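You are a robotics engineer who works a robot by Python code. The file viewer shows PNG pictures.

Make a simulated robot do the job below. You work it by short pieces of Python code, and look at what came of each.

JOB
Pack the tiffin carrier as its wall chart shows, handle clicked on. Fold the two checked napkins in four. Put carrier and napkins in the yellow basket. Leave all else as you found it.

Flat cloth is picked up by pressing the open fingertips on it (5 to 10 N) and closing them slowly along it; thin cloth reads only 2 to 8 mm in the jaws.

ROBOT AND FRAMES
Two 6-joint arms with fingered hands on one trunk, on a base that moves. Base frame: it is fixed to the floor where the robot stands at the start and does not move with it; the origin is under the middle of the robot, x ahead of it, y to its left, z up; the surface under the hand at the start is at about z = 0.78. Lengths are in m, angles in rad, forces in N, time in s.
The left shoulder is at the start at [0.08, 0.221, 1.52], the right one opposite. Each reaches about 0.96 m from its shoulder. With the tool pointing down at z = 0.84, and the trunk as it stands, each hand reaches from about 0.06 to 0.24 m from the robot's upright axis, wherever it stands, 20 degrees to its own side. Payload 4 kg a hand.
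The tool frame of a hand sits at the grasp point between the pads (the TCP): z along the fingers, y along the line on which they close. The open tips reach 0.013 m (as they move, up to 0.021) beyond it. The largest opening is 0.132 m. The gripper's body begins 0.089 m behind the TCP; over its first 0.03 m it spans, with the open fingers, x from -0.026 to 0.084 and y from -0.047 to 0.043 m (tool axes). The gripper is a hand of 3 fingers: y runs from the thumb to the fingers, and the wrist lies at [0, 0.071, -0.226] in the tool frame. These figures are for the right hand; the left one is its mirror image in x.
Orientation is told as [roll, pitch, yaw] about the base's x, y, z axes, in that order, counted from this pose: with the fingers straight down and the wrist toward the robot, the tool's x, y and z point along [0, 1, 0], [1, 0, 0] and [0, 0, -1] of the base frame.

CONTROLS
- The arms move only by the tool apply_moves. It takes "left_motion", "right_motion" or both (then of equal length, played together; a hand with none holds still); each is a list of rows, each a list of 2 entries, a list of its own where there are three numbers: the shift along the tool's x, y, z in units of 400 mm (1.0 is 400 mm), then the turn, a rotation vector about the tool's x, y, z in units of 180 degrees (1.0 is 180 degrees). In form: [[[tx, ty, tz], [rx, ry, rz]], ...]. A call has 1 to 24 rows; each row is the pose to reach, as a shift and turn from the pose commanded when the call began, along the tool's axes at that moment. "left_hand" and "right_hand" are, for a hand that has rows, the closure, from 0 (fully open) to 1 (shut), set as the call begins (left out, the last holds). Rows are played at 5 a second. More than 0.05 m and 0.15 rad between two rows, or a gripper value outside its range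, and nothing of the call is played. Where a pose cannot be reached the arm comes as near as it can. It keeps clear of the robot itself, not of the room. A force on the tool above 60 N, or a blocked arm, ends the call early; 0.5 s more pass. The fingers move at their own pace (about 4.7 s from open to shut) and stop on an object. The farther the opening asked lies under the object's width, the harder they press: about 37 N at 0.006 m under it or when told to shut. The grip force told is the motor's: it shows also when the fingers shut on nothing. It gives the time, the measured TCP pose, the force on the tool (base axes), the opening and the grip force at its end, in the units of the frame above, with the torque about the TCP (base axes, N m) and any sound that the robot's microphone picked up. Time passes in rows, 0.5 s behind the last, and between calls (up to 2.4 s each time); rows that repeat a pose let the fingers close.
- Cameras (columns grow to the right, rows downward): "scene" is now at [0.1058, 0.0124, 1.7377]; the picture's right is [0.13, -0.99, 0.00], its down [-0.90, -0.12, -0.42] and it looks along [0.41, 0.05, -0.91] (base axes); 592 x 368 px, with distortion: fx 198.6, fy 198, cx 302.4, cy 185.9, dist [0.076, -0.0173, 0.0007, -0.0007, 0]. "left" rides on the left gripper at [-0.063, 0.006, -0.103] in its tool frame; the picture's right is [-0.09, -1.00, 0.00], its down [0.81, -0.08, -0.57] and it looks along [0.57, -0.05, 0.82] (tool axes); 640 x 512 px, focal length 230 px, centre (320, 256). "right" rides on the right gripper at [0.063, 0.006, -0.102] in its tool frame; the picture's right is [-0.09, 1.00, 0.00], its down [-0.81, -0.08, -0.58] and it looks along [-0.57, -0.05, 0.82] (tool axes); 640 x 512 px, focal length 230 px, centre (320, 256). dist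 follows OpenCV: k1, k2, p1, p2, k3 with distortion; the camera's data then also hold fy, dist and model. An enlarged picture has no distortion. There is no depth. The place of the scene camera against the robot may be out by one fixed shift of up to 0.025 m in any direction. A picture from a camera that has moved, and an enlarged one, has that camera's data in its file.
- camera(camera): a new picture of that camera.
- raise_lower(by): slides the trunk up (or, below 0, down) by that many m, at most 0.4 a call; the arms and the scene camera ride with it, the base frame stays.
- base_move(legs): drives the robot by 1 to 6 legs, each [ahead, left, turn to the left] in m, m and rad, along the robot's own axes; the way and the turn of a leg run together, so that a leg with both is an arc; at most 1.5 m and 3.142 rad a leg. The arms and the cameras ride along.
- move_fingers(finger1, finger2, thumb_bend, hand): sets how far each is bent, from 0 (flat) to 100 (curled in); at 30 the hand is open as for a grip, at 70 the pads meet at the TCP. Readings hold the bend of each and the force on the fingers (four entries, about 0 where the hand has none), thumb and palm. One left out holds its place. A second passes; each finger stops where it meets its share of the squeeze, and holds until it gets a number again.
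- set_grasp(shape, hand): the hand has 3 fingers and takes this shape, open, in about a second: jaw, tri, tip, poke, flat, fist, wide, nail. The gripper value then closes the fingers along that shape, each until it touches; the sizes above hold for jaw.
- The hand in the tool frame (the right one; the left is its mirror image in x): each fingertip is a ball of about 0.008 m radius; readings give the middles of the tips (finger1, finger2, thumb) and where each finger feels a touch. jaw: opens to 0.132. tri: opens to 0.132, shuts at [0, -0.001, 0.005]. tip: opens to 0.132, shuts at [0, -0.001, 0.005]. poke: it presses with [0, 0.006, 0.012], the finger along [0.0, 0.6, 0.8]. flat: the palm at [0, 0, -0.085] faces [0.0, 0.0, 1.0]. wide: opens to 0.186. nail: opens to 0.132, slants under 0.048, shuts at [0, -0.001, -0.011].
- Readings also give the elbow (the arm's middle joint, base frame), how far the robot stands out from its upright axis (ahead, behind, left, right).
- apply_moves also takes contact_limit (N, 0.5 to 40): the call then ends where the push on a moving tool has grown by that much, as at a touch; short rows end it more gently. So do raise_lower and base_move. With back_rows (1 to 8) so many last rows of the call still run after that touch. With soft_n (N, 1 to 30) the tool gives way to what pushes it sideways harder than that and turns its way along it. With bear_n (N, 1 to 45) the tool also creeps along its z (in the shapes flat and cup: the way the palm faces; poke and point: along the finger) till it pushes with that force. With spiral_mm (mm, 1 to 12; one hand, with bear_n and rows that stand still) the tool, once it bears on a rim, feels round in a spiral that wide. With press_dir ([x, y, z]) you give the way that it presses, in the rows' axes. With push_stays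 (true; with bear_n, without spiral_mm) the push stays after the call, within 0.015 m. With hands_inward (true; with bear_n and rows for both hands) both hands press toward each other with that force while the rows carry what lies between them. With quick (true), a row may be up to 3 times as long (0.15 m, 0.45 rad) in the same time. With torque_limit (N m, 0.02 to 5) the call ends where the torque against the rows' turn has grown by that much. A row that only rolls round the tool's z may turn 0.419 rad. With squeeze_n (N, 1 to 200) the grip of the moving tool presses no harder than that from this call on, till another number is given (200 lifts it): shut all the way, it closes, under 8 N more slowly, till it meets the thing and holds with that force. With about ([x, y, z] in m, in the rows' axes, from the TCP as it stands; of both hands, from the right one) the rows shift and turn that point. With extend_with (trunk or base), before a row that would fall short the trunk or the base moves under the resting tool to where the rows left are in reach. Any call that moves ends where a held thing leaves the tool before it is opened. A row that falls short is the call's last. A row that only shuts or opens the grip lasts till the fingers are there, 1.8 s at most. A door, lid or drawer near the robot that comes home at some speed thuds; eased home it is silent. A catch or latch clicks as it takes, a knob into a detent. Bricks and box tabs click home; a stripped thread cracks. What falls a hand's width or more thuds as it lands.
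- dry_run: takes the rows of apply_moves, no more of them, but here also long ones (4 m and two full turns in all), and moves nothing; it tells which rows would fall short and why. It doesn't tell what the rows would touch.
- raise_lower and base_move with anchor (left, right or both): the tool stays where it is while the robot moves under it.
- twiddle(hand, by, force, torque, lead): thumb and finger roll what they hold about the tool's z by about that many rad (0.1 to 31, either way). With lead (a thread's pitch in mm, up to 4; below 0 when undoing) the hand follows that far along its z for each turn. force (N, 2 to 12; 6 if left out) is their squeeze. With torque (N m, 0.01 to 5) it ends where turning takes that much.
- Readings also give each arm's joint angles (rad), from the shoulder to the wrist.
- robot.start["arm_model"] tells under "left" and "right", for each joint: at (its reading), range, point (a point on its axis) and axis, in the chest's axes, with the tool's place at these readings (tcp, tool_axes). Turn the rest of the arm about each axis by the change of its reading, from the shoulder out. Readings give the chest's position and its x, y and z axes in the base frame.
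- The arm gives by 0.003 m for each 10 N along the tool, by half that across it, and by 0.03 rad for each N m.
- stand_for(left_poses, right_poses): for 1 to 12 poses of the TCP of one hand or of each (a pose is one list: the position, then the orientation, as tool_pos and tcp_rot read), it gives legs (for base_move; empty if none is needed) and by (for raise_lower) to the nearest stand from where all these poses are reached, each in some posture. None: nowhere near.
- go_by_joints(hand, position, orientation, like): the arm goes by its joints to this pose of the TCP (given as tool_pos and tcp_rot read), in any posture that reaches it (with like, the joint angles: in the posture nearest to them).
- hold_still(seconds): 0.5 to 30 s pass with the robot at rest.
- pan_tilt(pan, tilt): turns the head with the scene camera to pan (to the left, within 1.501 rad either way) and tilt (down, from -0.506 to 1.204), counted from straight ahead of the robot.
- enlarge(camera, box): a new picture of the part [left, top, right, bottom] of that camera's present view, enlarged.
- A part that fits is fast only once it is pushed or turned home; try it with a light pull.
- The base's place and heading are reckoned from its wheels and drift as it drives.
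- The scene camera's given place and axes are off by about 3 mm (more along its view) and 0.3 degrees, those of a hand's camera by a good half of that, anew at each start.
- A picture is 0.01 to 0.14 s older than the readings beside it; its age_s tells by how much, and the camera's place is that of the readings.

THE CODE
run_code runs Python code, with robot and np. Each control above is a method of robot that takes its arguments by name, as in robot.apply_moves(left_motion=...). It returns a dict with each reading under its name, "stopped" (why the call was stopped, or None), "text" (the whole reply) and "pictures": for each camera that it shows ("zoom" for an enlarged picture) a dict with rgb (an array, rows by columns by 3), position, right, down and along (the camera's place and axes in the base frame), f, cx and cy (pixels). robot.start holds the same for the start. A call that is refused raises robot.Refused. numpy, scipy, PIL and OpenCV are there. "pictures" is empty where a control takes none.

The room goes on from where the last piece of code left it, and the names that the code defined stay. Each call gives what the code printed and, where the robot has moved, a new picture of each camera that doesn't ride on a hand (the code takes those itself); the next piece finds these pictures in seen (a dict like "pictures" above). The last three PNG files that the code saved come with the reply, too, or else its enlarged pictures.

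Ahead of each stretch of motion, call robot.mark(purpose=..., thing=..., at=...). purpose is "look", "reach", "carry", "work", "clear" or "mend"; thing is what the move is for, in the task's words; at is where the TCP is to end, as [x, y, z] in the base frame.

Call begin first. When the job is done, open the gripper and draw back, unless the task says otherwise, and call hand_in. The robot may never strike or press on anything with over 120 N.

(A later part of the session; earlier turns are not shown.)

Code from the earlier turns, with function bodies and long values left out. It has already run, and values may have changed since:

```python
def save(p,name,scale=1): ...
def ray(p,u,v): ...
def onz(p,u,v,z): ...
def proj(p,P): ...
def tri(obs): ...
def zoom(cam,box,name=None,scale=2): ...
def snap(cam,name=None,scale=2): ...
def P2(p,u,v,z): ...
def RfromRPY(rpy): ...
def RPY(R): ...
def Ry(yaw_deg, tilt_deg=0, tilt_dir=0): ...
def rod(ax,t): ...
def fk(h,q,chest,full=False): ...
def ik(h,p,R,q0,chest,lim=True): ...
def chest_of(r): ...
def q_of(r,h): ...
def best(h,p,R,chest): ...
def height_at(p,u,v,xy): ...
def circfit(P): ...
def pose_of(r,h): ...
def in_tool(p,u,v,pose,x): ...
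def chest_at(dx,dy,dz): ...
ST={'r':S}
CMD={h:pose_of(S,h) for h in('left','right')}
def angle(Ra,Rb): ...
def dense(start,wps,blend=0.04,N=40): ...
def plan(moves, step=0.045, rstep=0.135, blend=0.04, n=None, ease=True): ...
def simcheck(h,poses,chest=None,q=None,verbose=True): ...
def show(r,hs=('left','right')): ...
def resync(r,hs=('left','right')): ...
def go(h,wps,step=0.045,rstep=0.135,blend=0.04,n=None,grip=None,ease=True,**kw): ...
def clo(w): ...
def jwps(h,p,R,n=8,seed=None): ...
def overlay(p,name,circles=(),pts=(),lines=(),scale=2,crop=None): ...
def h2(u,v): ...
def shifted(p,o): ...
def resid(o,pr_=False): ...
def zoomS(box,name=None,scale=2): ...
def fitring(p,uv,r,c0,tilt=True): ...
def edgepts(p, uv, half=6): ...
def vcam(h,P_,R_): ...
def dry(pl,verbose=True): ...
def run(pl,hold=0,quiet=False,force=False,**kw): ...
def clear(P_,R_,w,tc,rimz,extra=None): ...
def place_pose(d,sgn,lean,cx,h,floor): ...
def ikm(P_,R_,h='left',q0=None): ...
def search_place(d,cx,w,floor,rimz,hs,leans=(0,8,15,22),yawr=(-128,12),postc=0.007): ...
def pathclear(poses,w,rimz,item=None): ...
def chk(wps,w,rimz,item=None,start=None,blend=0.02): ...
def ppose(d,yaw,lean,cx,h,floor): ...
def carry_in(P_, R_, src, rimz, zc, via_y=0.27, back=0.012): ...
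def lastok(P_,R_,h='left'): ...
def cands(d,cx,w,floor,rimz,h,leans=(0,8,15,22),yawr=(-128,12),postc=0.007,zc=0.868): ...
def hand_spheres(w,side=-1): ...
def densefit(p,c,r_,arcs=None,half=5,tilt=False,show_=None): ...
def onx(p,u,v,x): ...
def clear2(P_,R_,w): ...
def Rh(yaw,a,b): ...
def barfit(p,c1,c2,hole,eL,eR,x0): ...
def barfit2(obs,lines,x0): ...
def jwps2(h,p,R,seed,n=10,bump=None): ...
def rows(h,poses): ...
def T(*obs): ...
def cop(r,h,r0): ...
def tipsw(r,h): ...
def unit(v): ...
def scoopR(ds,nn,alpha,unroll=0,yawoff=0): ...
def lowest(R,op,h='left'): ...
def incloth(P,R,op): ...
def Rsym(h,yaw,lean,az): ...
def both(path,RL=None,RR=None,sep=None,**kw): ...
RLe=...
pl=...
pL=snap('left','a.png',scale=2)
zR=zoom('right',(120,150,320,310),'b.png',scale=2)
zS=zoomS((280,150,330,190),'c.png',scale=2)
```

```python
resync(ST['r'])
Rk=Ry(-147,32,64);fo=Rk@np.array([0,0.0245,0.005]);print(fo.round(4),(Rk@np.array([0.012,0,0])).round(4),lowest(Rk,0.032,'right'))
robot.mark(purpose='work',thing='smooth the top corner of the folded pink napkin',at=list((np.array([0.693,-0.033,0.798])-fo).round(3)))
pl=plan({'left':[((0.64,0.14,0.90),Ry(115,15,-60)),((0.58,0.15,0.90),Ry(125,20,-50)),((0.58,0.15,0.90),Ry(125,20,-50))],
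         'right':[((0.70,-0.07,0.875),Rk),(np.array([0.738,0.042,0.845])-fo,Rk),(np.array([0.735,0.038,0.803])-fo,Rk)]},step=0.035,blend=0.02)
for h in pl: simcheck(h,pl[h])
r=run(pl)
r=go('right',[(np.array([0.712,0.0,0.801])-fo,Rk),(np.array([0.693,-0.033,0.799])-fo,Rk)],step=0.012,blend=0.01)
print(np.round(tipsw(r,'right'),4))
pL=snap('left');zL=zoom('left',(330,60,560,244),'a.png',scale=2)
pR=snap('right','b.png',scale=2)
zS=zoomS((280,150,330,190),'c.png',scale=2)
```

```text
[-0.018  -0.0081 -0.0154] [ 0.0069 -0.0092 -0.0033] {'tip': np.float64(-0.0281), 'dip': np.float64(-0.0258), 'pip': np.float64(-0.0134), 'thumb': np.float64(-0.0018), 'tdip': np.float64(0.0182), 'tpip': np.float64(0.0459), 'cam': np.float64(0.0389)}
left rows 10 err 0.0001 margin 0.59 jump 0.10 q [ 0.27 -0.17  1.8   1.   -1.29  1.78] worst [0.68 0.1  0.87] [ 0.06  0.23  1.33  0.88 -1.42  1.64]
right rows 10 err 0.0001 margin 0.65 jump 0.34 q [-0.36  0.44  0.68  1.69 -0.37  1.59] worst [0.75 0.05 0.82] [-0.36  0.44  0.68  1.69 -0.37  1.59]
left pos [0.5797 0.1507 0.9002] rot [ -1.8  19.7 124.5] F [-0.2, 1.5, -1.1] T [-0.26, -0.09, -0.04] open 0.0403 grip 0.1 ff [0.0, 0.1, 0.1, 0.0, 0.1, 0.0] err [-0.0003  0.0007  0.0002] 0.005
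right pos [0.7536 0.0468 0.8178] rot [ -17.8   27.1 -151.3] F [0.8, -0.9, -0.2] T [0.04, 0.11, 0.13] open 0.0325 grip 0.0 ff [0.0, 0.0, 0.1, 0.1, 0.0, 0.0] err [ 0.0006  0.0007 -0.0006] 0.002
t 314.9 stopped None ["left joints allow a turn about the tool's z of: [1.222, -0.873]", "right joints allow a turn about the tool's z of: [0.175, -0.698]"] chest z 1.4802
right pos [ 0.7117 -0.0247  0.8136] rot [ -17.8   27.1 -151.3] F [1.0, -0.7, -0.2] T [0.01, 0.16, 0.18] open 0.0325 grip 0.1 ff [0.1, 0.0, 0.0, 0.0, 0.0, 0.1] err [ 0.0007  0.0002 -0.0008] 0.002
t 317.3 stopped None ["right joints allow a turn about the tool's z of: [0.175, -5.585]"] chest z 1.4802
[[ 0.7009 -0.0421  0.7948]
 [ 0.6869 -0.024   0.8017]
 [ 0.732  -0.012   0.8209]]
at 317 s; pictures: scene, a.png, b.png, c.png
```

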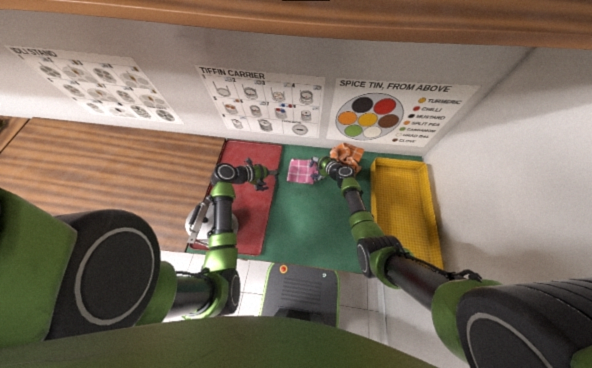

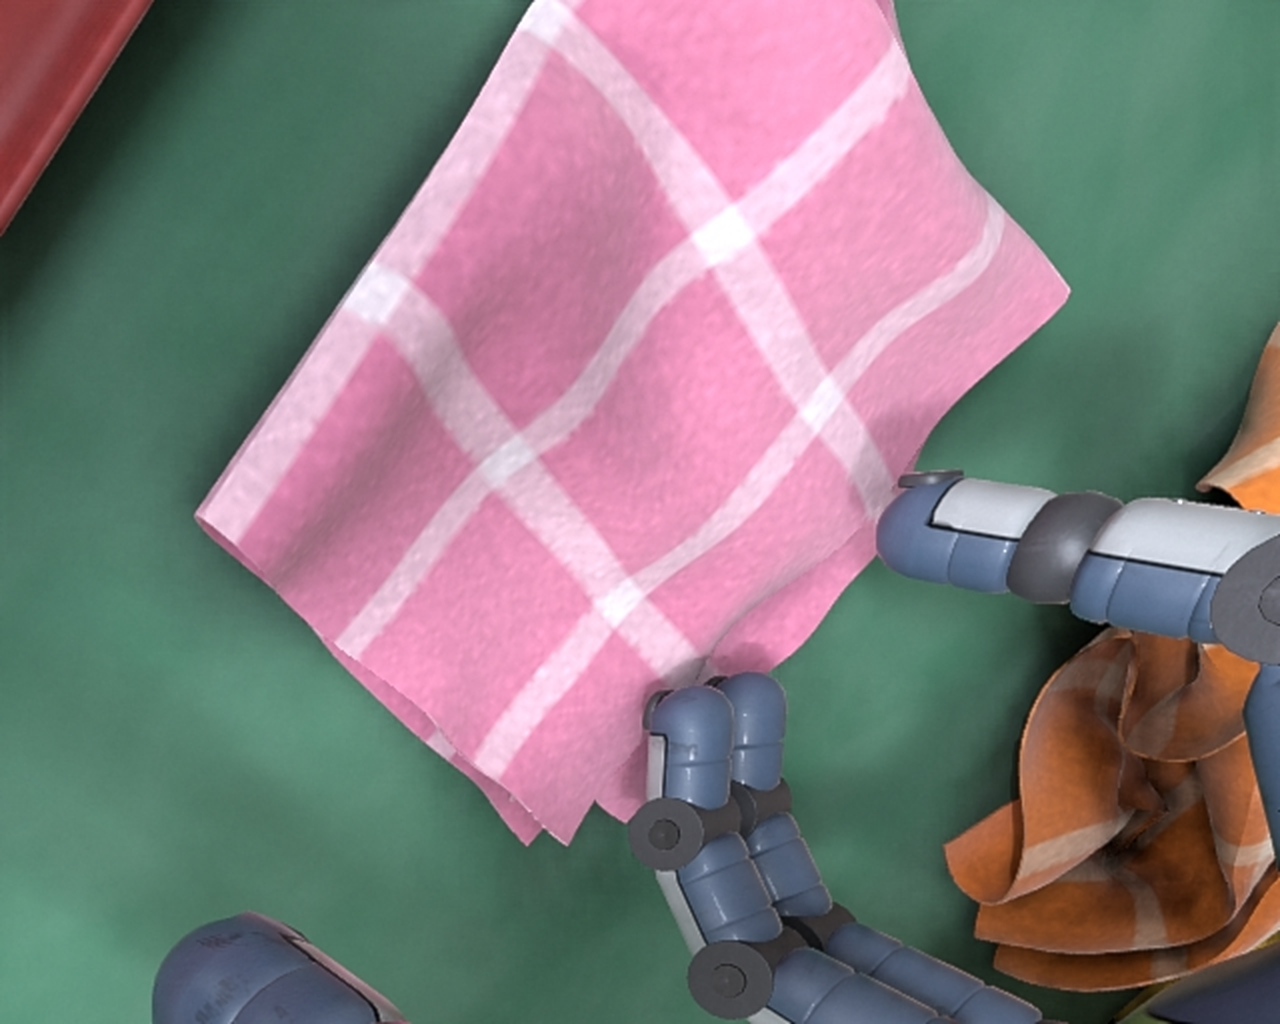

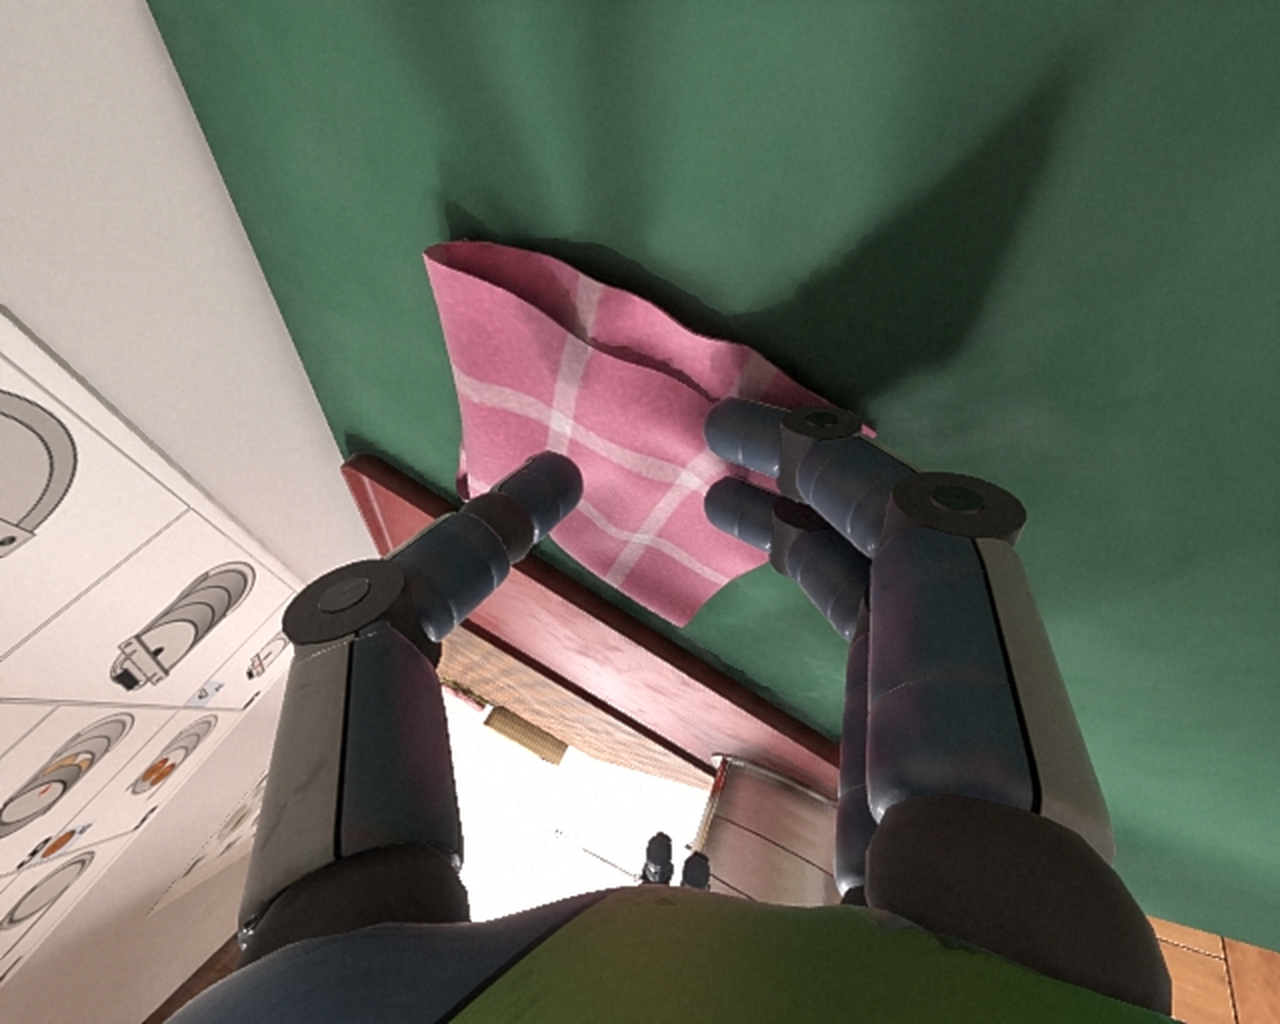

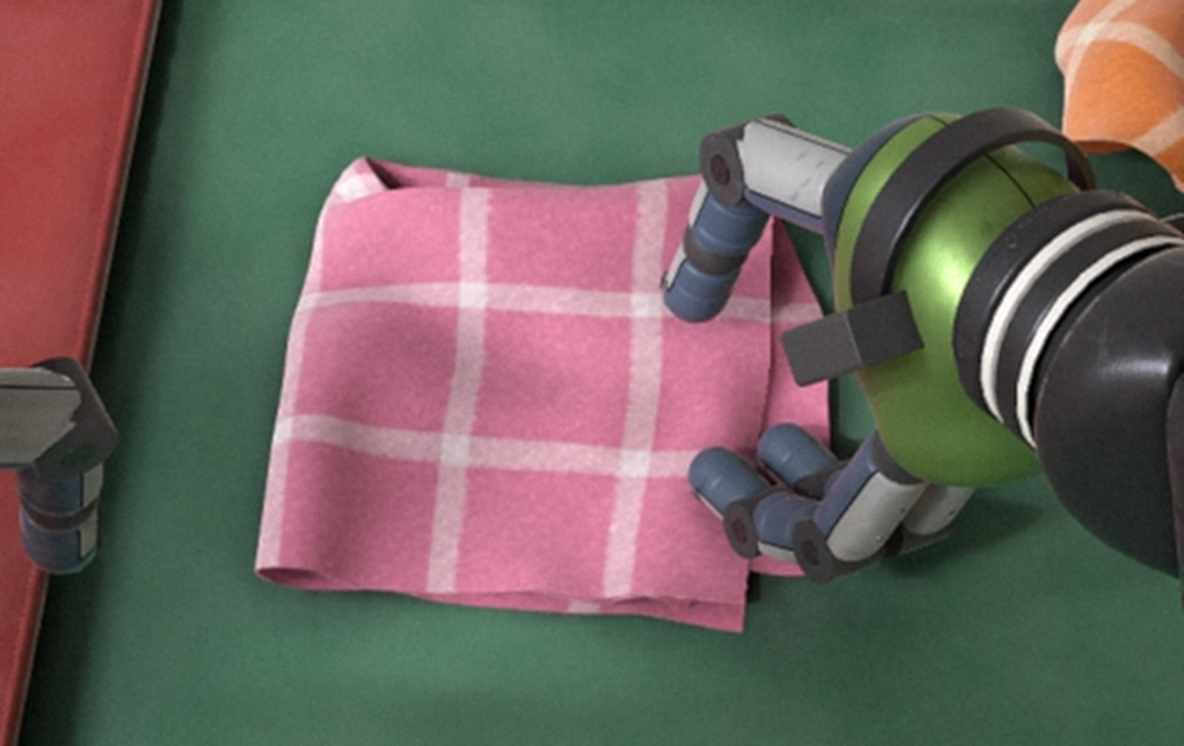

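```python
p=CMD['right'][0].copy()
r=go('right',[(p+[-0.001,-0.001,-0.0055],None),(p+[-0.013,0.007,-0.0055],None)],step=0.005,blend=0.002,ease=False)
robot.mark(purpose='reach',thing='orange checked napkin',at=[0.66,-0.15,0.88])
r=go('right',[(p+[-0.014,0.004,0.02],None),((0.66,-0.15,0.885),Ry(-135,20,30))],step=0.035,blend=0.015)
pR=snap('right','b.png',scale=2)
pL=snap('left');zL=zoom('left',(330,40,640,288),'a.png',scale=2)
zS=zoomS((280,135,380,195),'c.png',scale=2)
```

```text
right pos [ 0.6984 -0.0177  0.8084] rot [ -17.8   27.1 -151.3] F [1.3, -1.2, -0.2] T [0.08, 0.17, 0.21] open 0.0325 grip 0.0 ff [0.1, 0.1, 0.1, 0.1, 0.0, 0.1] err [ 0.0004  0.0002 -0.0005] 0.002
t 318.6 stopped None ["right joints allow a turn about the tool's z of: [0.175, -5.585]"] chest z 1.4802
right pos [ 0.6604 -0.1497  0.8844] rot [   5.3   19.1 -134.2] F [0.6, -0.2, -0.2] T [-0.02, 0.12, 0.07] open 0.0325 grip 0.0 ff [0.1, 0.0, 0.0, 0.0, 0.0, 0.0] err [ 0.0004  0.0003 -0.0006] 0.004
t 320.4 stopped None ["right joints allow a turn about the tool's z of: [0.524, -2.269]"] chest z 1.4802
at 320 s; pictures: scene, b.png, a.png, c.png
```

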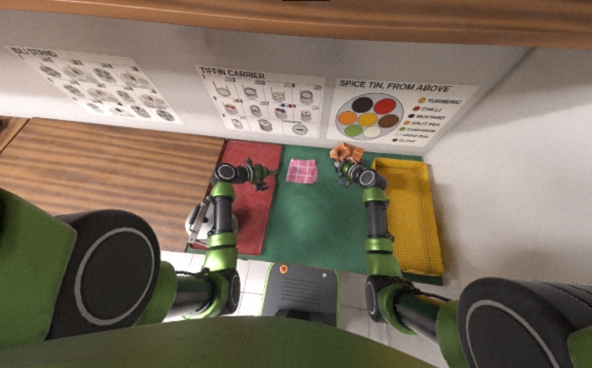

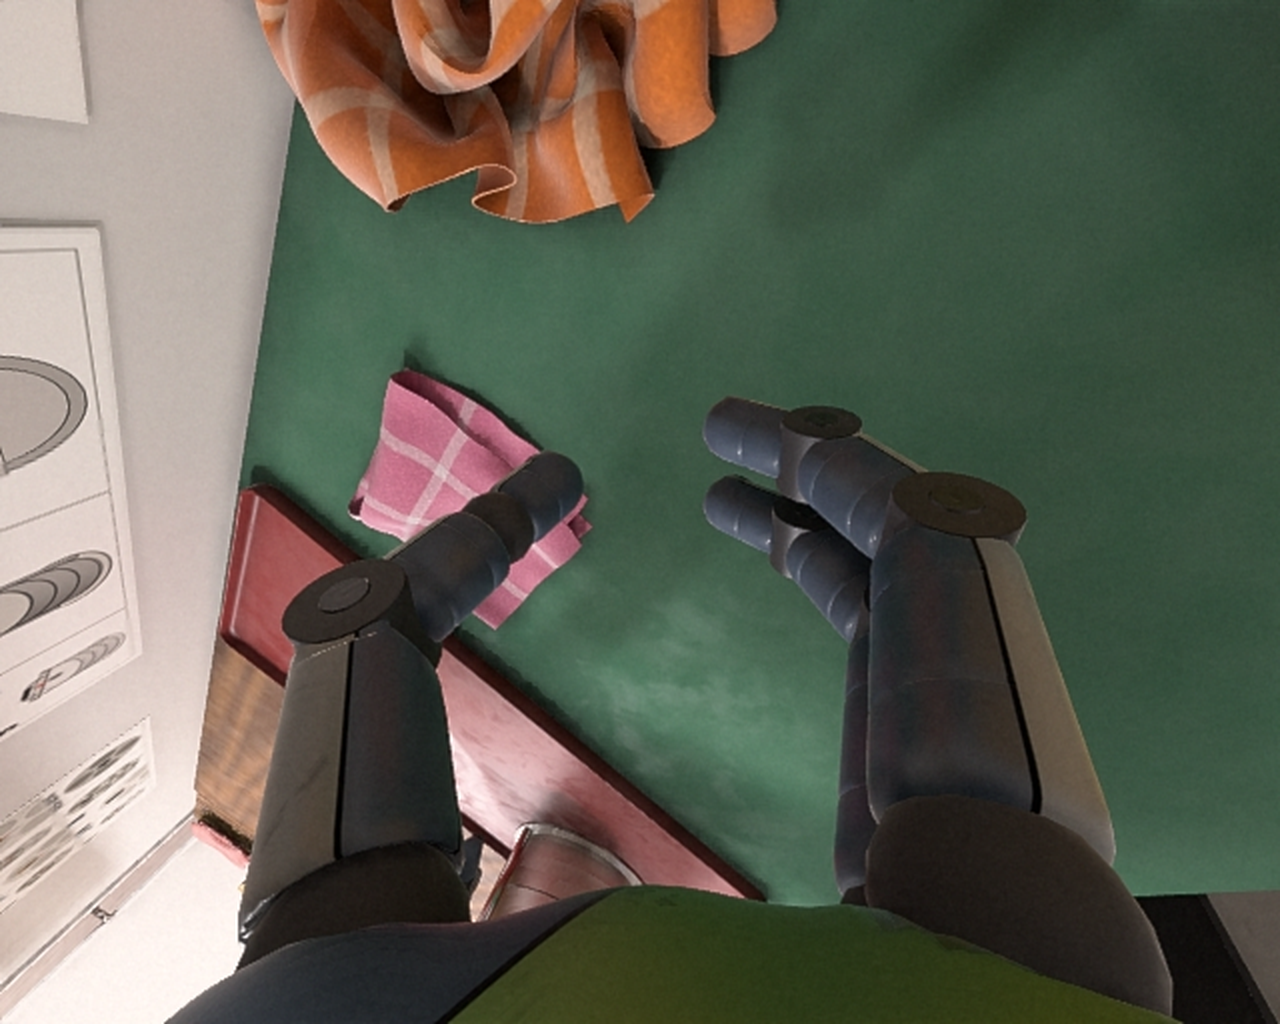

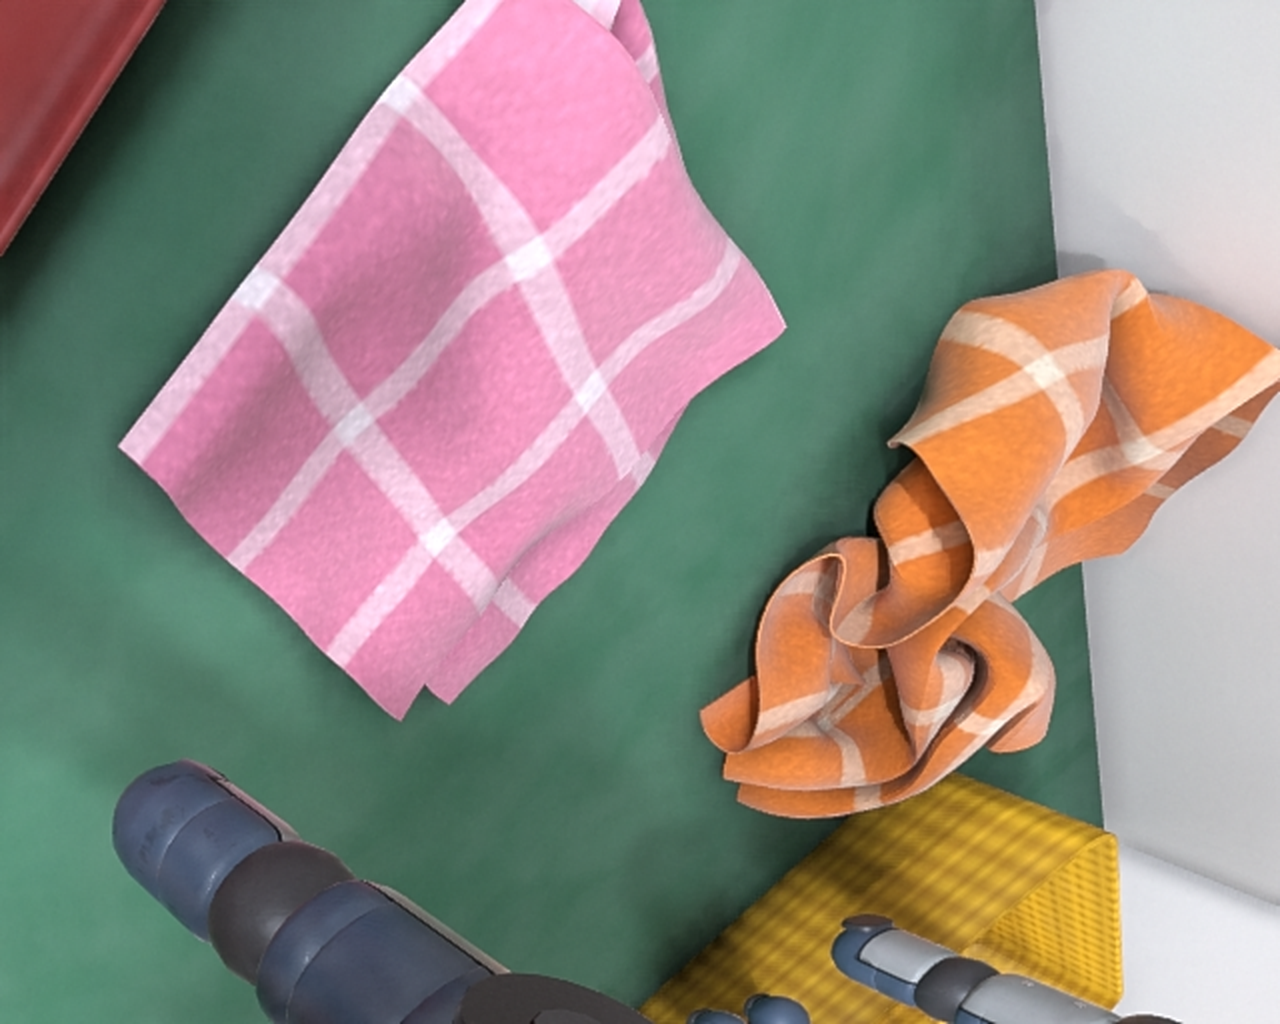

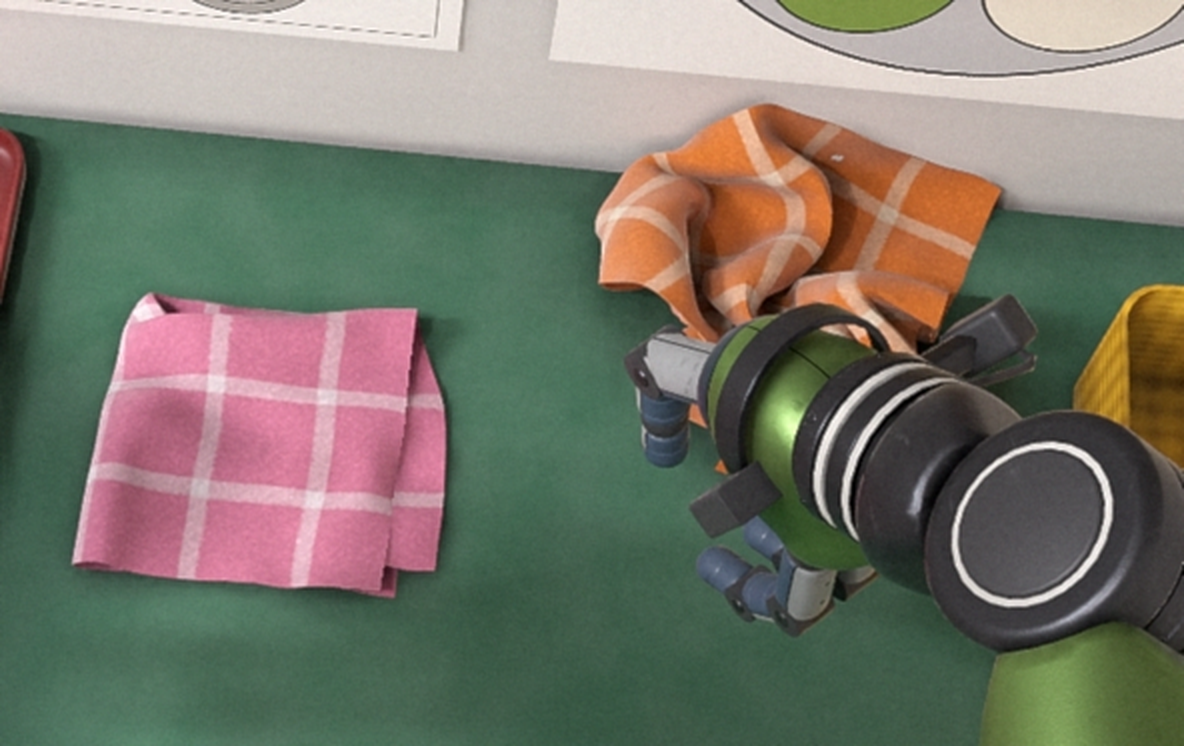

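```python
zR=zoom('right',(230,0,400,136),'b.png',scale=2)
zL=zoom('left',(480,140,600,250),'a.png',scale=2)
zR2=zoom('right',(120,0,290,136),'c.png',scale=2)
print(T((zR,627,222),(zL,702,712)) if 0 else '')
```

```text
at 320 s; pictures: b.png, a.png, c.png
```

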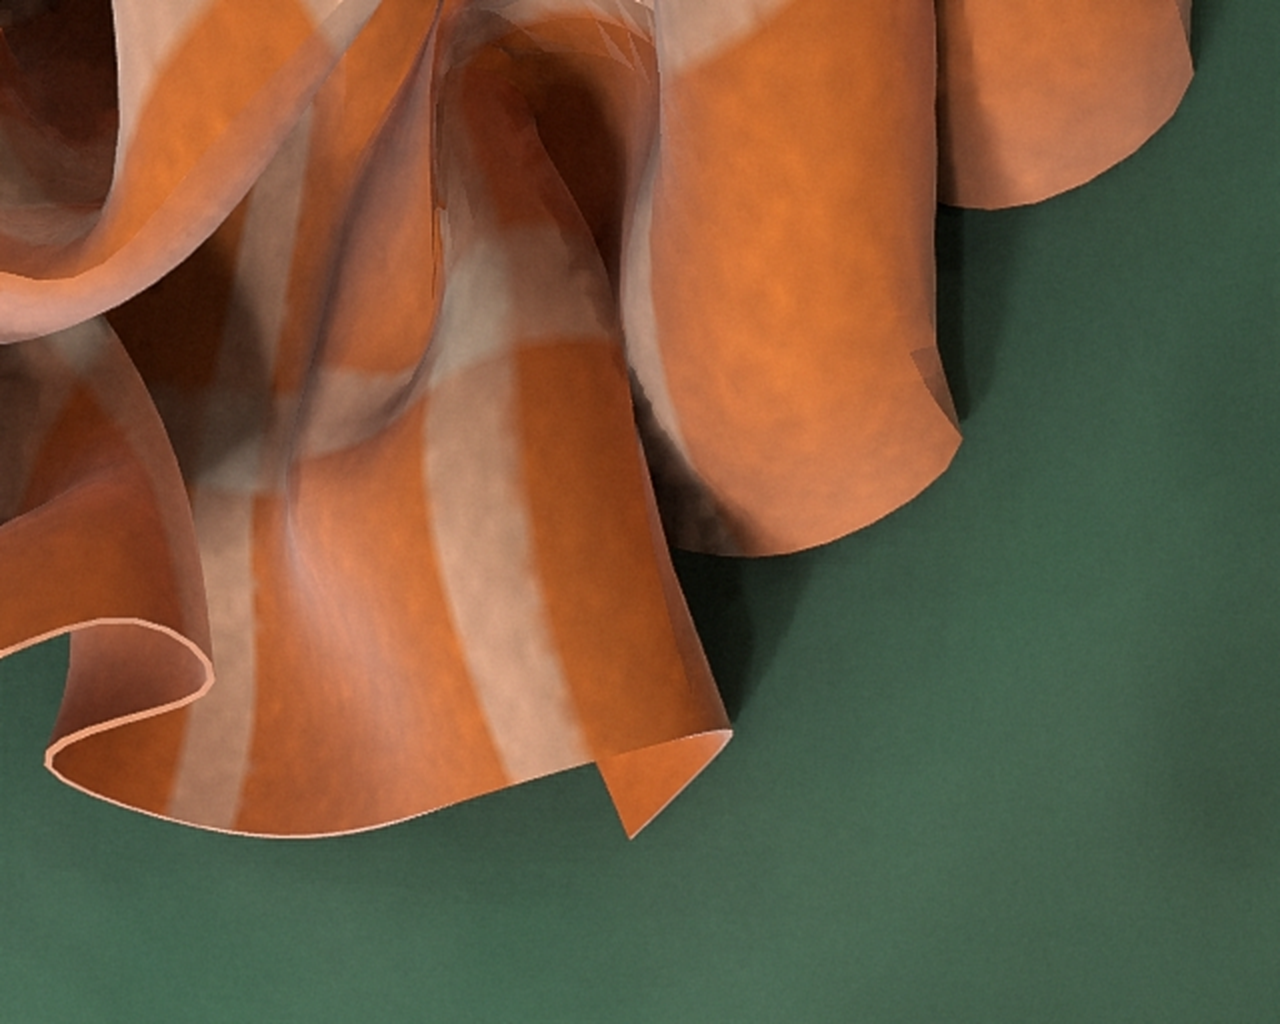

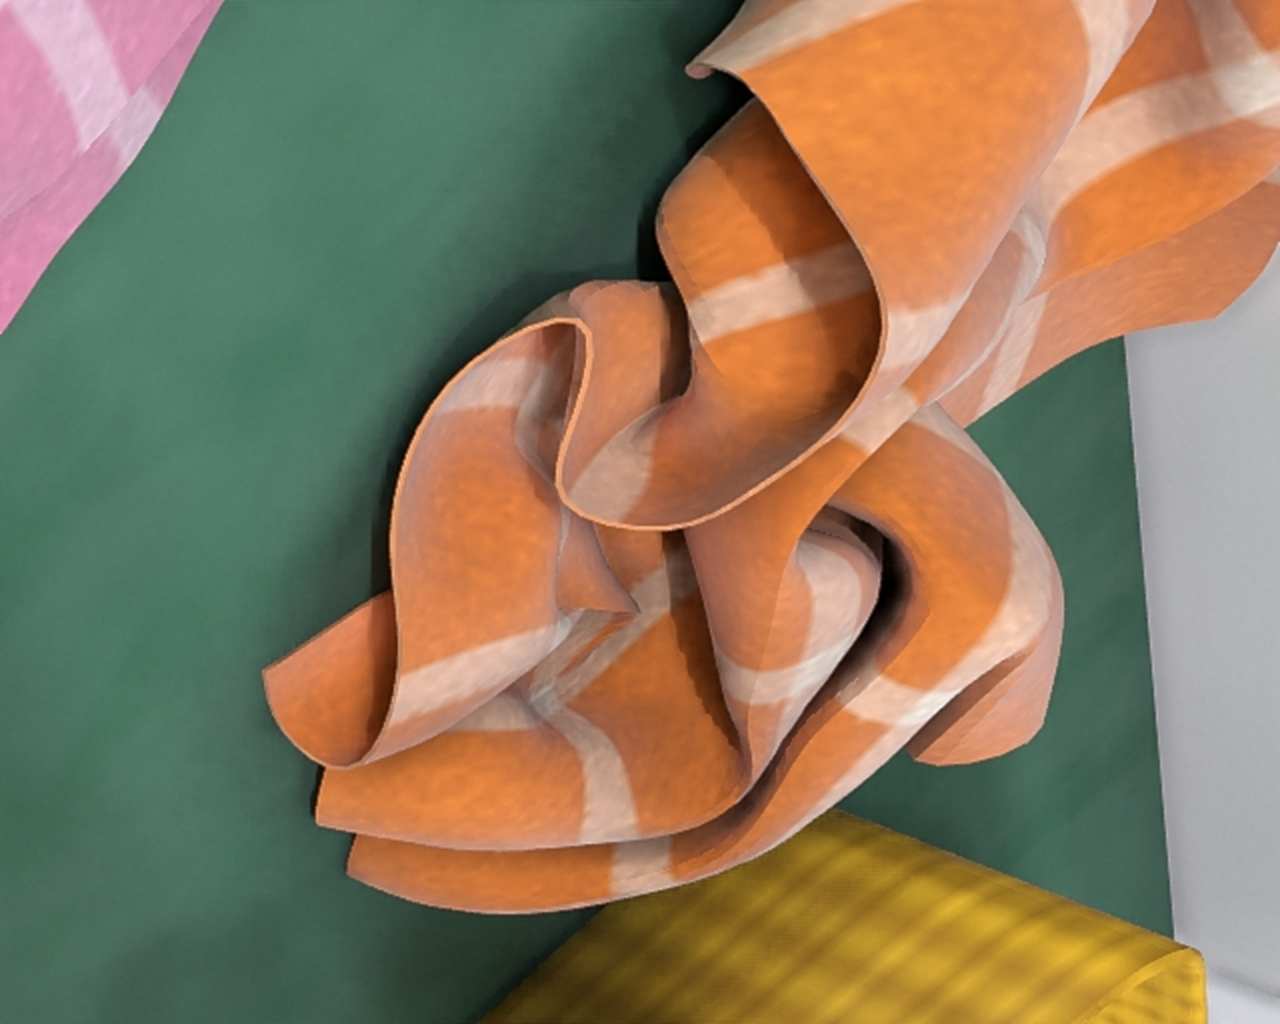

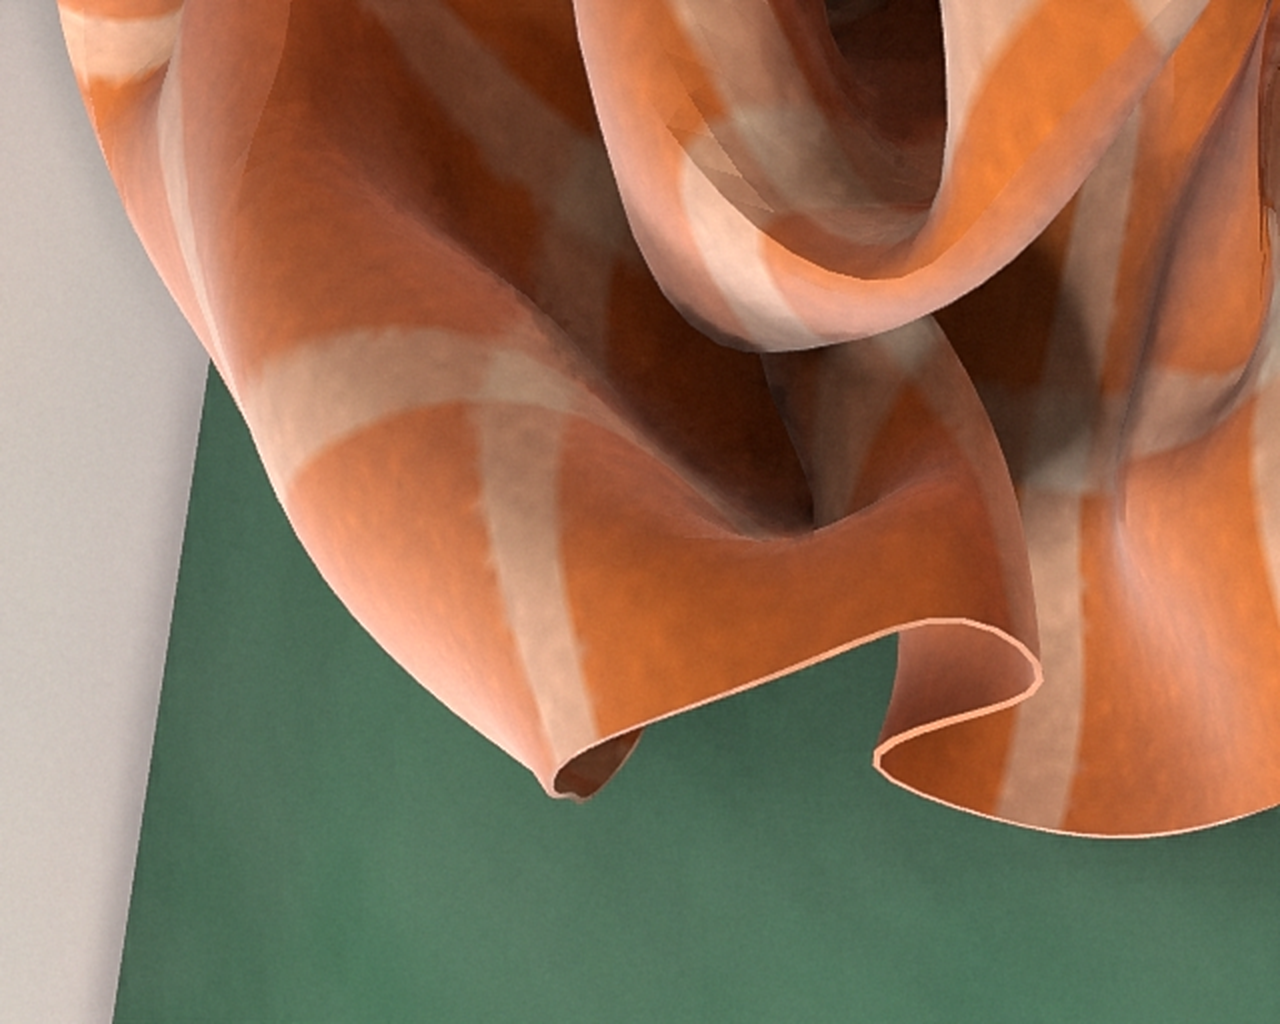

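```python
print('O1',T((zR,632,837),(zL,263,675)))
print('apex',T((zR,732,733),(zL,335,768)))
print('s1',T((zR,555,772),(zL,392,705)))
print('s2',T((zR,203,822),(zL,447,390)))
print('wave',T((zR,47,763),(zL,575,320)))
print('wave2',T((zR,213,678),(zL,590,515)))
print('cross1',T((zR,470,300),(zL,555,632)))
print('cross1b',T((zR,470,300),(zL,545,695)))
print('O2',T((zR2,560,775),(zL,715,62)))
print('lobe1',T((zR,960,438),(zL,317,822)),'lobe2',T((zR,1192,75),(zL,347,875)))
print('O3',height_at(zS,1000,188,(0.88,-0.28)),P2(zS,1000,188,0.82),P2(zS,935,340,0.79))
```

```text
O1 (array([ 0.7314, -0.1672,  0.7785]), [0.0004, 0.0004])
apex (array([ 0.7265, -0.1831,  0.7902]), [0.0015, 0.0015])
s1 (array([ 0.736 , -0.1703,  0.7959]), [0.0005, 0.0005])
s2 (array([ 0.77  , -0.1364,  0.784 ]), [0.0001, 0.0001])
wave (array([ 0.783 , -0.1322,  0.7931]), [0.0002, 0.0002])
wave2 (array([ 0.7664, -0.155 ,  0.8036]), [0.0009, 0.0009])
cross1 (array([ 0.7641, -0.1926,  0.7946]), [0.0002, 0.0002])
cross1b (array([ 0.7575, -0.1939,  0.8015]), [0.0027, 0.0027])
O2 (array([ 0.8098, -0.107 ,  0.7969]), [0.0028, 0.0028])
lobe1 (array([ 0.7264, -0.2124,  0.7802]), [0.0009, 0.0009]) lobe2 (array([ 0.7282, -0.241 ,  0.7771]), [0.0009, 0.0009])
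O3 [ 0.879  -0.2828  0.8033] [ 0.8664 -0.2782  0.82  ] [ 0.8038 -0.2583  0.79  ]
at 320 s; pictures: none, as the robot has not moved
```

```python
def match(pa,A,pb,Bp):
    Bp=np.array(Bp,float);t=np.linspace(0,len(Bp)-1,200);Bd=np.c_[np.interp(t,np.arange(len(Bp)),Bp[:,0]),np.interp(t,np.arange(len(Bp)),Bp[:,1])]
    out=[]
    for a in A:
        c=[T((pa,*a),(pb,*b)) for b in Bd];i=int(np.argmin([x[1][0] for x in c]));out.append(c[i][0]);print(a,Bd[i].round(0),c[i])
    return np.array(out)
E=match(zR2,[(575,755),(640,723),(720,695),(810,662),(900,627),(960,620),(1020,645)],zL,[(690,68),(735,72),(775,115),(820,185),(865,255),(885,310),(880,370),(840,425),(770,485),(700,520)])
print('cross5',T((zR2,520,385),(zL,1120,10)) )
zL2=zoom('left',(520,95,640,191),'a.png',scale=2)
```

```text
(575, 755) [827. 197.] (array([ 0.7996, -0.1186,  0.8138]), [0.0, 0.0])
(640, 723) [708.  70.] (array([ 0.8109, -0.1143,  0.7908]), [0.0, 0.0])
(720, 695) [817. 445.] (array([ 0.7791, -0.1407,  0.8263]), [0.0, 0.0])
(810, 662) [766. 487.] (array([ 0.775 , -0.1475,  0.8225]), [0.0, 0.0])
(900, 627) [713. 514.] (array([ 0.772 , -0.1537,  0.817 ]), [0.0001, 0.0001])
(960, 620) [700. 520.] (array([ 0.7706, -0.1567,  0.8142]), [0.0016, 0.0016])
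(1020, 645) [700. 520.] (array([ 0.7686, -0.1577,  0.8126]), [0.0043, 0.0043])
cross5 (array([ 0.8331, -0.1361,  0.808 ]), [0.0099, 0.0099])
at 320 s; pictures: a.png
```

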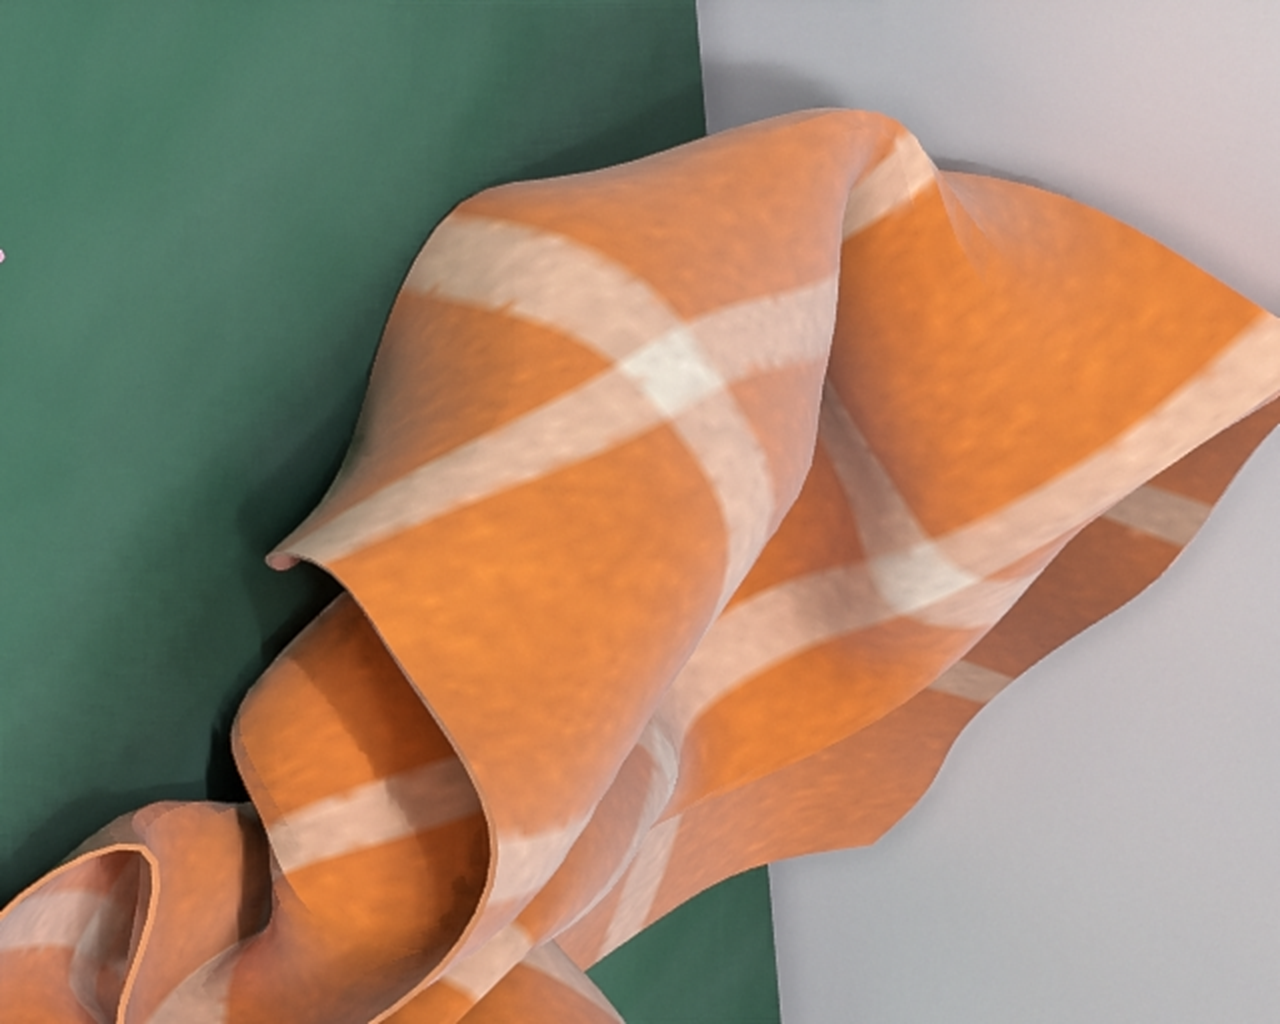

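```python
zS3=zoomS((326,140,350,170),'c.png',scale=2)
print('s4',T((zR2,573,752),(zL2,495,870)))
print('s5',T((zS,601,282),(zL2,300,555)),T((zR2,585,798),(zL2,300,555)))
print('s4 scene',T((zS,658,288),(zL2,495,870)))
print('cross5',T((zS,610,213),(zL2,672,372)))
print('cross4',T((zS,686,252),(zR2,520,385)))
```

```text
s4 (array([ 0.7881, -0.1274,  0.829 ]), [0.0003, 0.0003])
s5 (array([ 0.8102, -0.1099,  0.7944]), [0.0013, 0.0013]) (array([ 0.808 , -0.1064,  0.7969]), [0.0015, 0.0015])
s4 scene (array([ 0.7902, -0.1316,  0.8268]), [0.0001, 0.0001])
cross5 (array([ 0.8365, -0.11  ,  0.8107]), [0.0007, 0.0007])
cross4 (array([ 0.8164, -0.1433,  0.815 ]), [0.0016, 0.0016])
at 320 s; pictures: c.png
```

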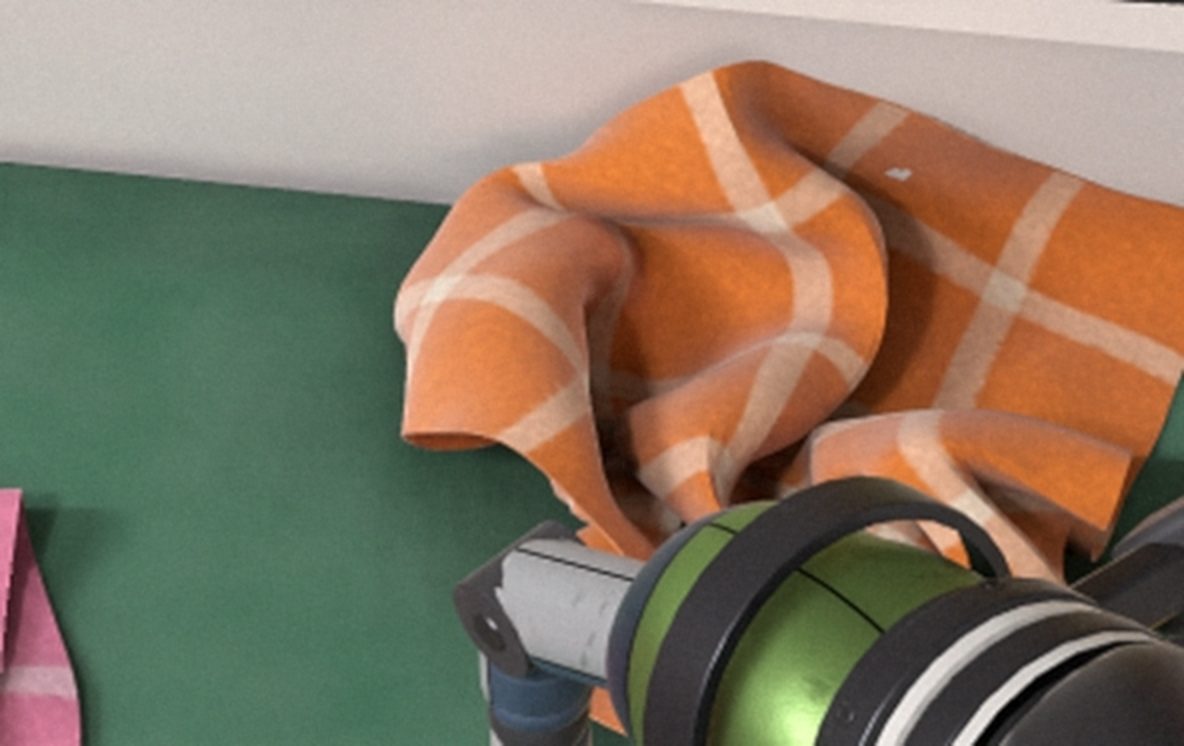

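```python
s5=np.array([0.809,-0.1082,0.796]);s4=np.array([0.789,-0.129,0.828]);Emid=np.array([0.8005,-0.1145,0.813])
ds=unit([0.93,-0.30,0.08]);df=unit(s4-s5);df=unit(df-ds*(df@ds));nn=np.cross(df,ds);nn*=np.sign(nn[2]);print(ds.round(2),df.round(2),nn.round(2))
C0=Emid;B=np.array([ds,df,nn])
for al,un,yo in [(21,17,-8),(22,22,-12),(24,24,-15),(22,26,-12)]:
    R=scoopR(ds,nn,al,un,yo);P=Emid+0.002*ds+0.002*nn+0.001*df
    lw=lowest(R,0.03)
    pl=plan({'left':[((0.72,-0.02,0.89),R),(P+0.03*nn,R),(P,R),(P+0.014*ds,R)]},step=0.03,rstep=0.08,blend=0.015)
    print(al,un,yo,np.degrees(RPY(R)).round(0),P.round(4),incloth(P,R,0.03),round(min(lw.values())+P[2],4),round(lw['cam']+P[2],4),'cam xy',(P+R@np.array([-0.084,0,-0.1])).round(3))
    simcheck('left',pl['left'])
```

```text
[ 0.95 -0.31  0.08] [-0.25 -0.57  0.78] [0.19 0.76 0.62]
21 17 -8 [ 38.  26. 168.] [ 0.8025 -0.1142  0.8152] [array([-0.0163, -0.0169, -0.0062]), array([-0.0196,  0.0059, -0.0132]), array([0.0251, 0.0055, 0.0055])] 0.7843 0.8185 cam xy [0.816 0.013 0.84 ]
left rows 17 err 0.0536 margin 0.12 jump 0.44 q [-0.25  0.71  0.16  2.43 -0.57  1.11] worst [ 0.8  -0.09  0.83] [-0.21  0.71  0.16  2.26 -0.62  1.25]
22 22 -12 [ 32.  30. 163.] [ 0.8025 -0.1142  0.8152] [array([-0.015 , -0.0188, -0.0045]), array([-0.02  ,  0.003 , -0.0133]), array([0.0248, 0.0074, 0.0049])] 0.7838 0.8265 cam xy [0.82  0.011 0.849]
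left rows 16 err 0.0442 margin 0.00 jump 0.59 q [-0.26  0.77  0.03  2.47 -0.63  0.94] worst [ 0.8  -0.09  0.83] [-0.22  0.77  0.03  2.32 -0.67  1.07]
24 24 -15 [ 31.  33. 161.] [ 0.8025 -0.1142  0.8152] [array([-0.0137, -0.0199, -0.0041]), array([-0.0199,  0.0012, -0.0136]), array([0.0243, 0.0089, 0.005 ])] 0.7824 0.8276 cam xy [0.821 0.01  0.852]
left rows 15 err 0.0439 margin 0.00 jump 0.60 q [-0.26  0.76  0.03  2.48 -0.67  0.88] worst [ 0.8  -0.09  0.83] [-0.21  0.76  0.03  2.33 -0.72  1.  ]
22 26 -12 [ 28.  30. 161.] [ 0.8025 -0.1142  0.8152] [array([-0.015 , -0.0192, -0.0031]), array([-0.02  ,  0.0019, -0.0134]), array([0.0248, 0.0076, 0.0045])] 0.7852 0.8346 cam xy [0.818 0.008 0.858]
left rows 15 err 0.0388 margin 0.00 jump 0.51 q [-0.28  0.77  0.03  2.5  -0.58  0.87] worst [ 0.81 -0.11  0.82] [-0.28  0.76  0.03  2.46 -0.6   0.9 ]
at 320 s; pictures: none, as the robot has not moved
```

```python
resync(ST['r'])
Rs=scoopR(ds,nn,22,22,-12);Ps=Emid+0.002*ds+0.002*nn+0.001*df
robot.mark(purpose='reach',thing='orange checked napkin, raised edge by its left corner',at=list(Ps.round(3)))
pl=plan({'left':[((0.68,0.04,0.935),Ry(135,32,-65)),((0.775,-0.07,0.94),Rs)],'right':[((0.58,-0.19,0.95),Ry(-135,20,30)),((0.52,-0.20,0.99),Ry(-135,20,40))]},step=0.04,rstep=0.1)
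for h in pl: q,_,_=simcheck(h,pl[h])
ch=chest_of(ST['r']);ch2=(ch[0]+[0,0,-0.08],ch[1])
q,_,_=simcheck('left',pl['left'])
simcheck('left',[(np.array([0.775,-0.07,0.86]),Rs),(Ps+0.03*nn,Rs),(Ps,Rs),(Ps+0.015*ds,Rs)],chest=ch2,q=q)
r=run(pl,left_hand=clo(0.03))
r=robot.raise_lower(by=-0.08);resync(r);show(r,['left','right'])
pL=snap('left','a.png',scale=2)
zS3=zoomS((310,135,370,185),'c.png',scale=2)
```

```text
left rows 9 err 0.0000 margin 0.66 jump 0.10 q [-0.18  0.29  1.21  1.22 -0.57  2.34] worst [ 0.78 -0.07  0.94] [-0.18  0.29  1.21  1.22 -0.57  2.34]
right rows 9 err 0.0001 margin 0.32 jump 0.11 q [ 0.15 -0.4   2.25  0.83 -1.19  2.15] worst [ 0.52 -0.2   0.99] [ 0.15 -0.4   2.25  0.83 -1.19  2.15]
left rows 9 err 0.0000 margin 0.66 jump 0.10 q [-0.18  0.29  1.21  1.22 -0.57  2.34] worst [ 0.78 -0.07  0.94] [-0.18  0.29  1.21  1.22 -0.57  2.34]
left rows 4 err 0.0001 margin 0.66 jump 0.31 q [-0.26  0.53  0.69  1.71 -0.46  1.8 ] worst [ 0.82 -0.12  0.82] [-0.26  0.53  0.69  1.71 -0.46  1.8 ]
left pos [ 0.7751 -0.0699  0.9392] rot [ 32.4  29.4 163.4] F [-0.9, 1.8, -1.1] T [-0.31, -0.18, 0.01] open 0.0294 grip 0.1 ff [0.1, 0.0, 0.0, 0.0, 0.0, 0.0] err [ 0.0001  0.0001 -0.0008] 0.004
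right pos [ 0.5193 -0.2011  0.9896] rot [   2.2   20.2 -134.2] F [1.0, -0.6, -0.4] T [0.06, 0.14, 0.11] open 0.0325 grip 0.1 ff [0.0, 0.0, 0.0, 0.0, 0.0, 0.0] err [-0.0007 -0.0011 -0.0004] 0.010
t 322.8 stopped None ["left joints allow a turn about the tool's z of: [5.76, -0.175]", "right joints allow a turn about the tool's z of: [0.524, -1.047]"] chest z 1.4801
left pos [ 0.7752 -0.0703  0.86  ] rot [ 32.4  29.5 163.4] F [0.6, 0.9, -0.1] T [-0.11, 0.03, -0.08] open 0.0294 grip 0.0 ff [0.0, 0.0, 0.0, 0.1, 0.0, 0.0] err [0. 0. 0.] 0.000
right pos [ 0.5194 -0.2013  0.9106] rot [   2.2   20.2 -134.2] F [0.2, -0.9, 0.4] T [0.06, 0.06, 0.11] open 0.0325 grip 0.1 ff [0.0, 0.1, 0.1, 0.1, 0.1, 0.0] err [0. 0. 0.] 0.000
t 324.2 stopped None [] chest z 1.4001
at 324 s; pictures: scene, a.png, c.png
```

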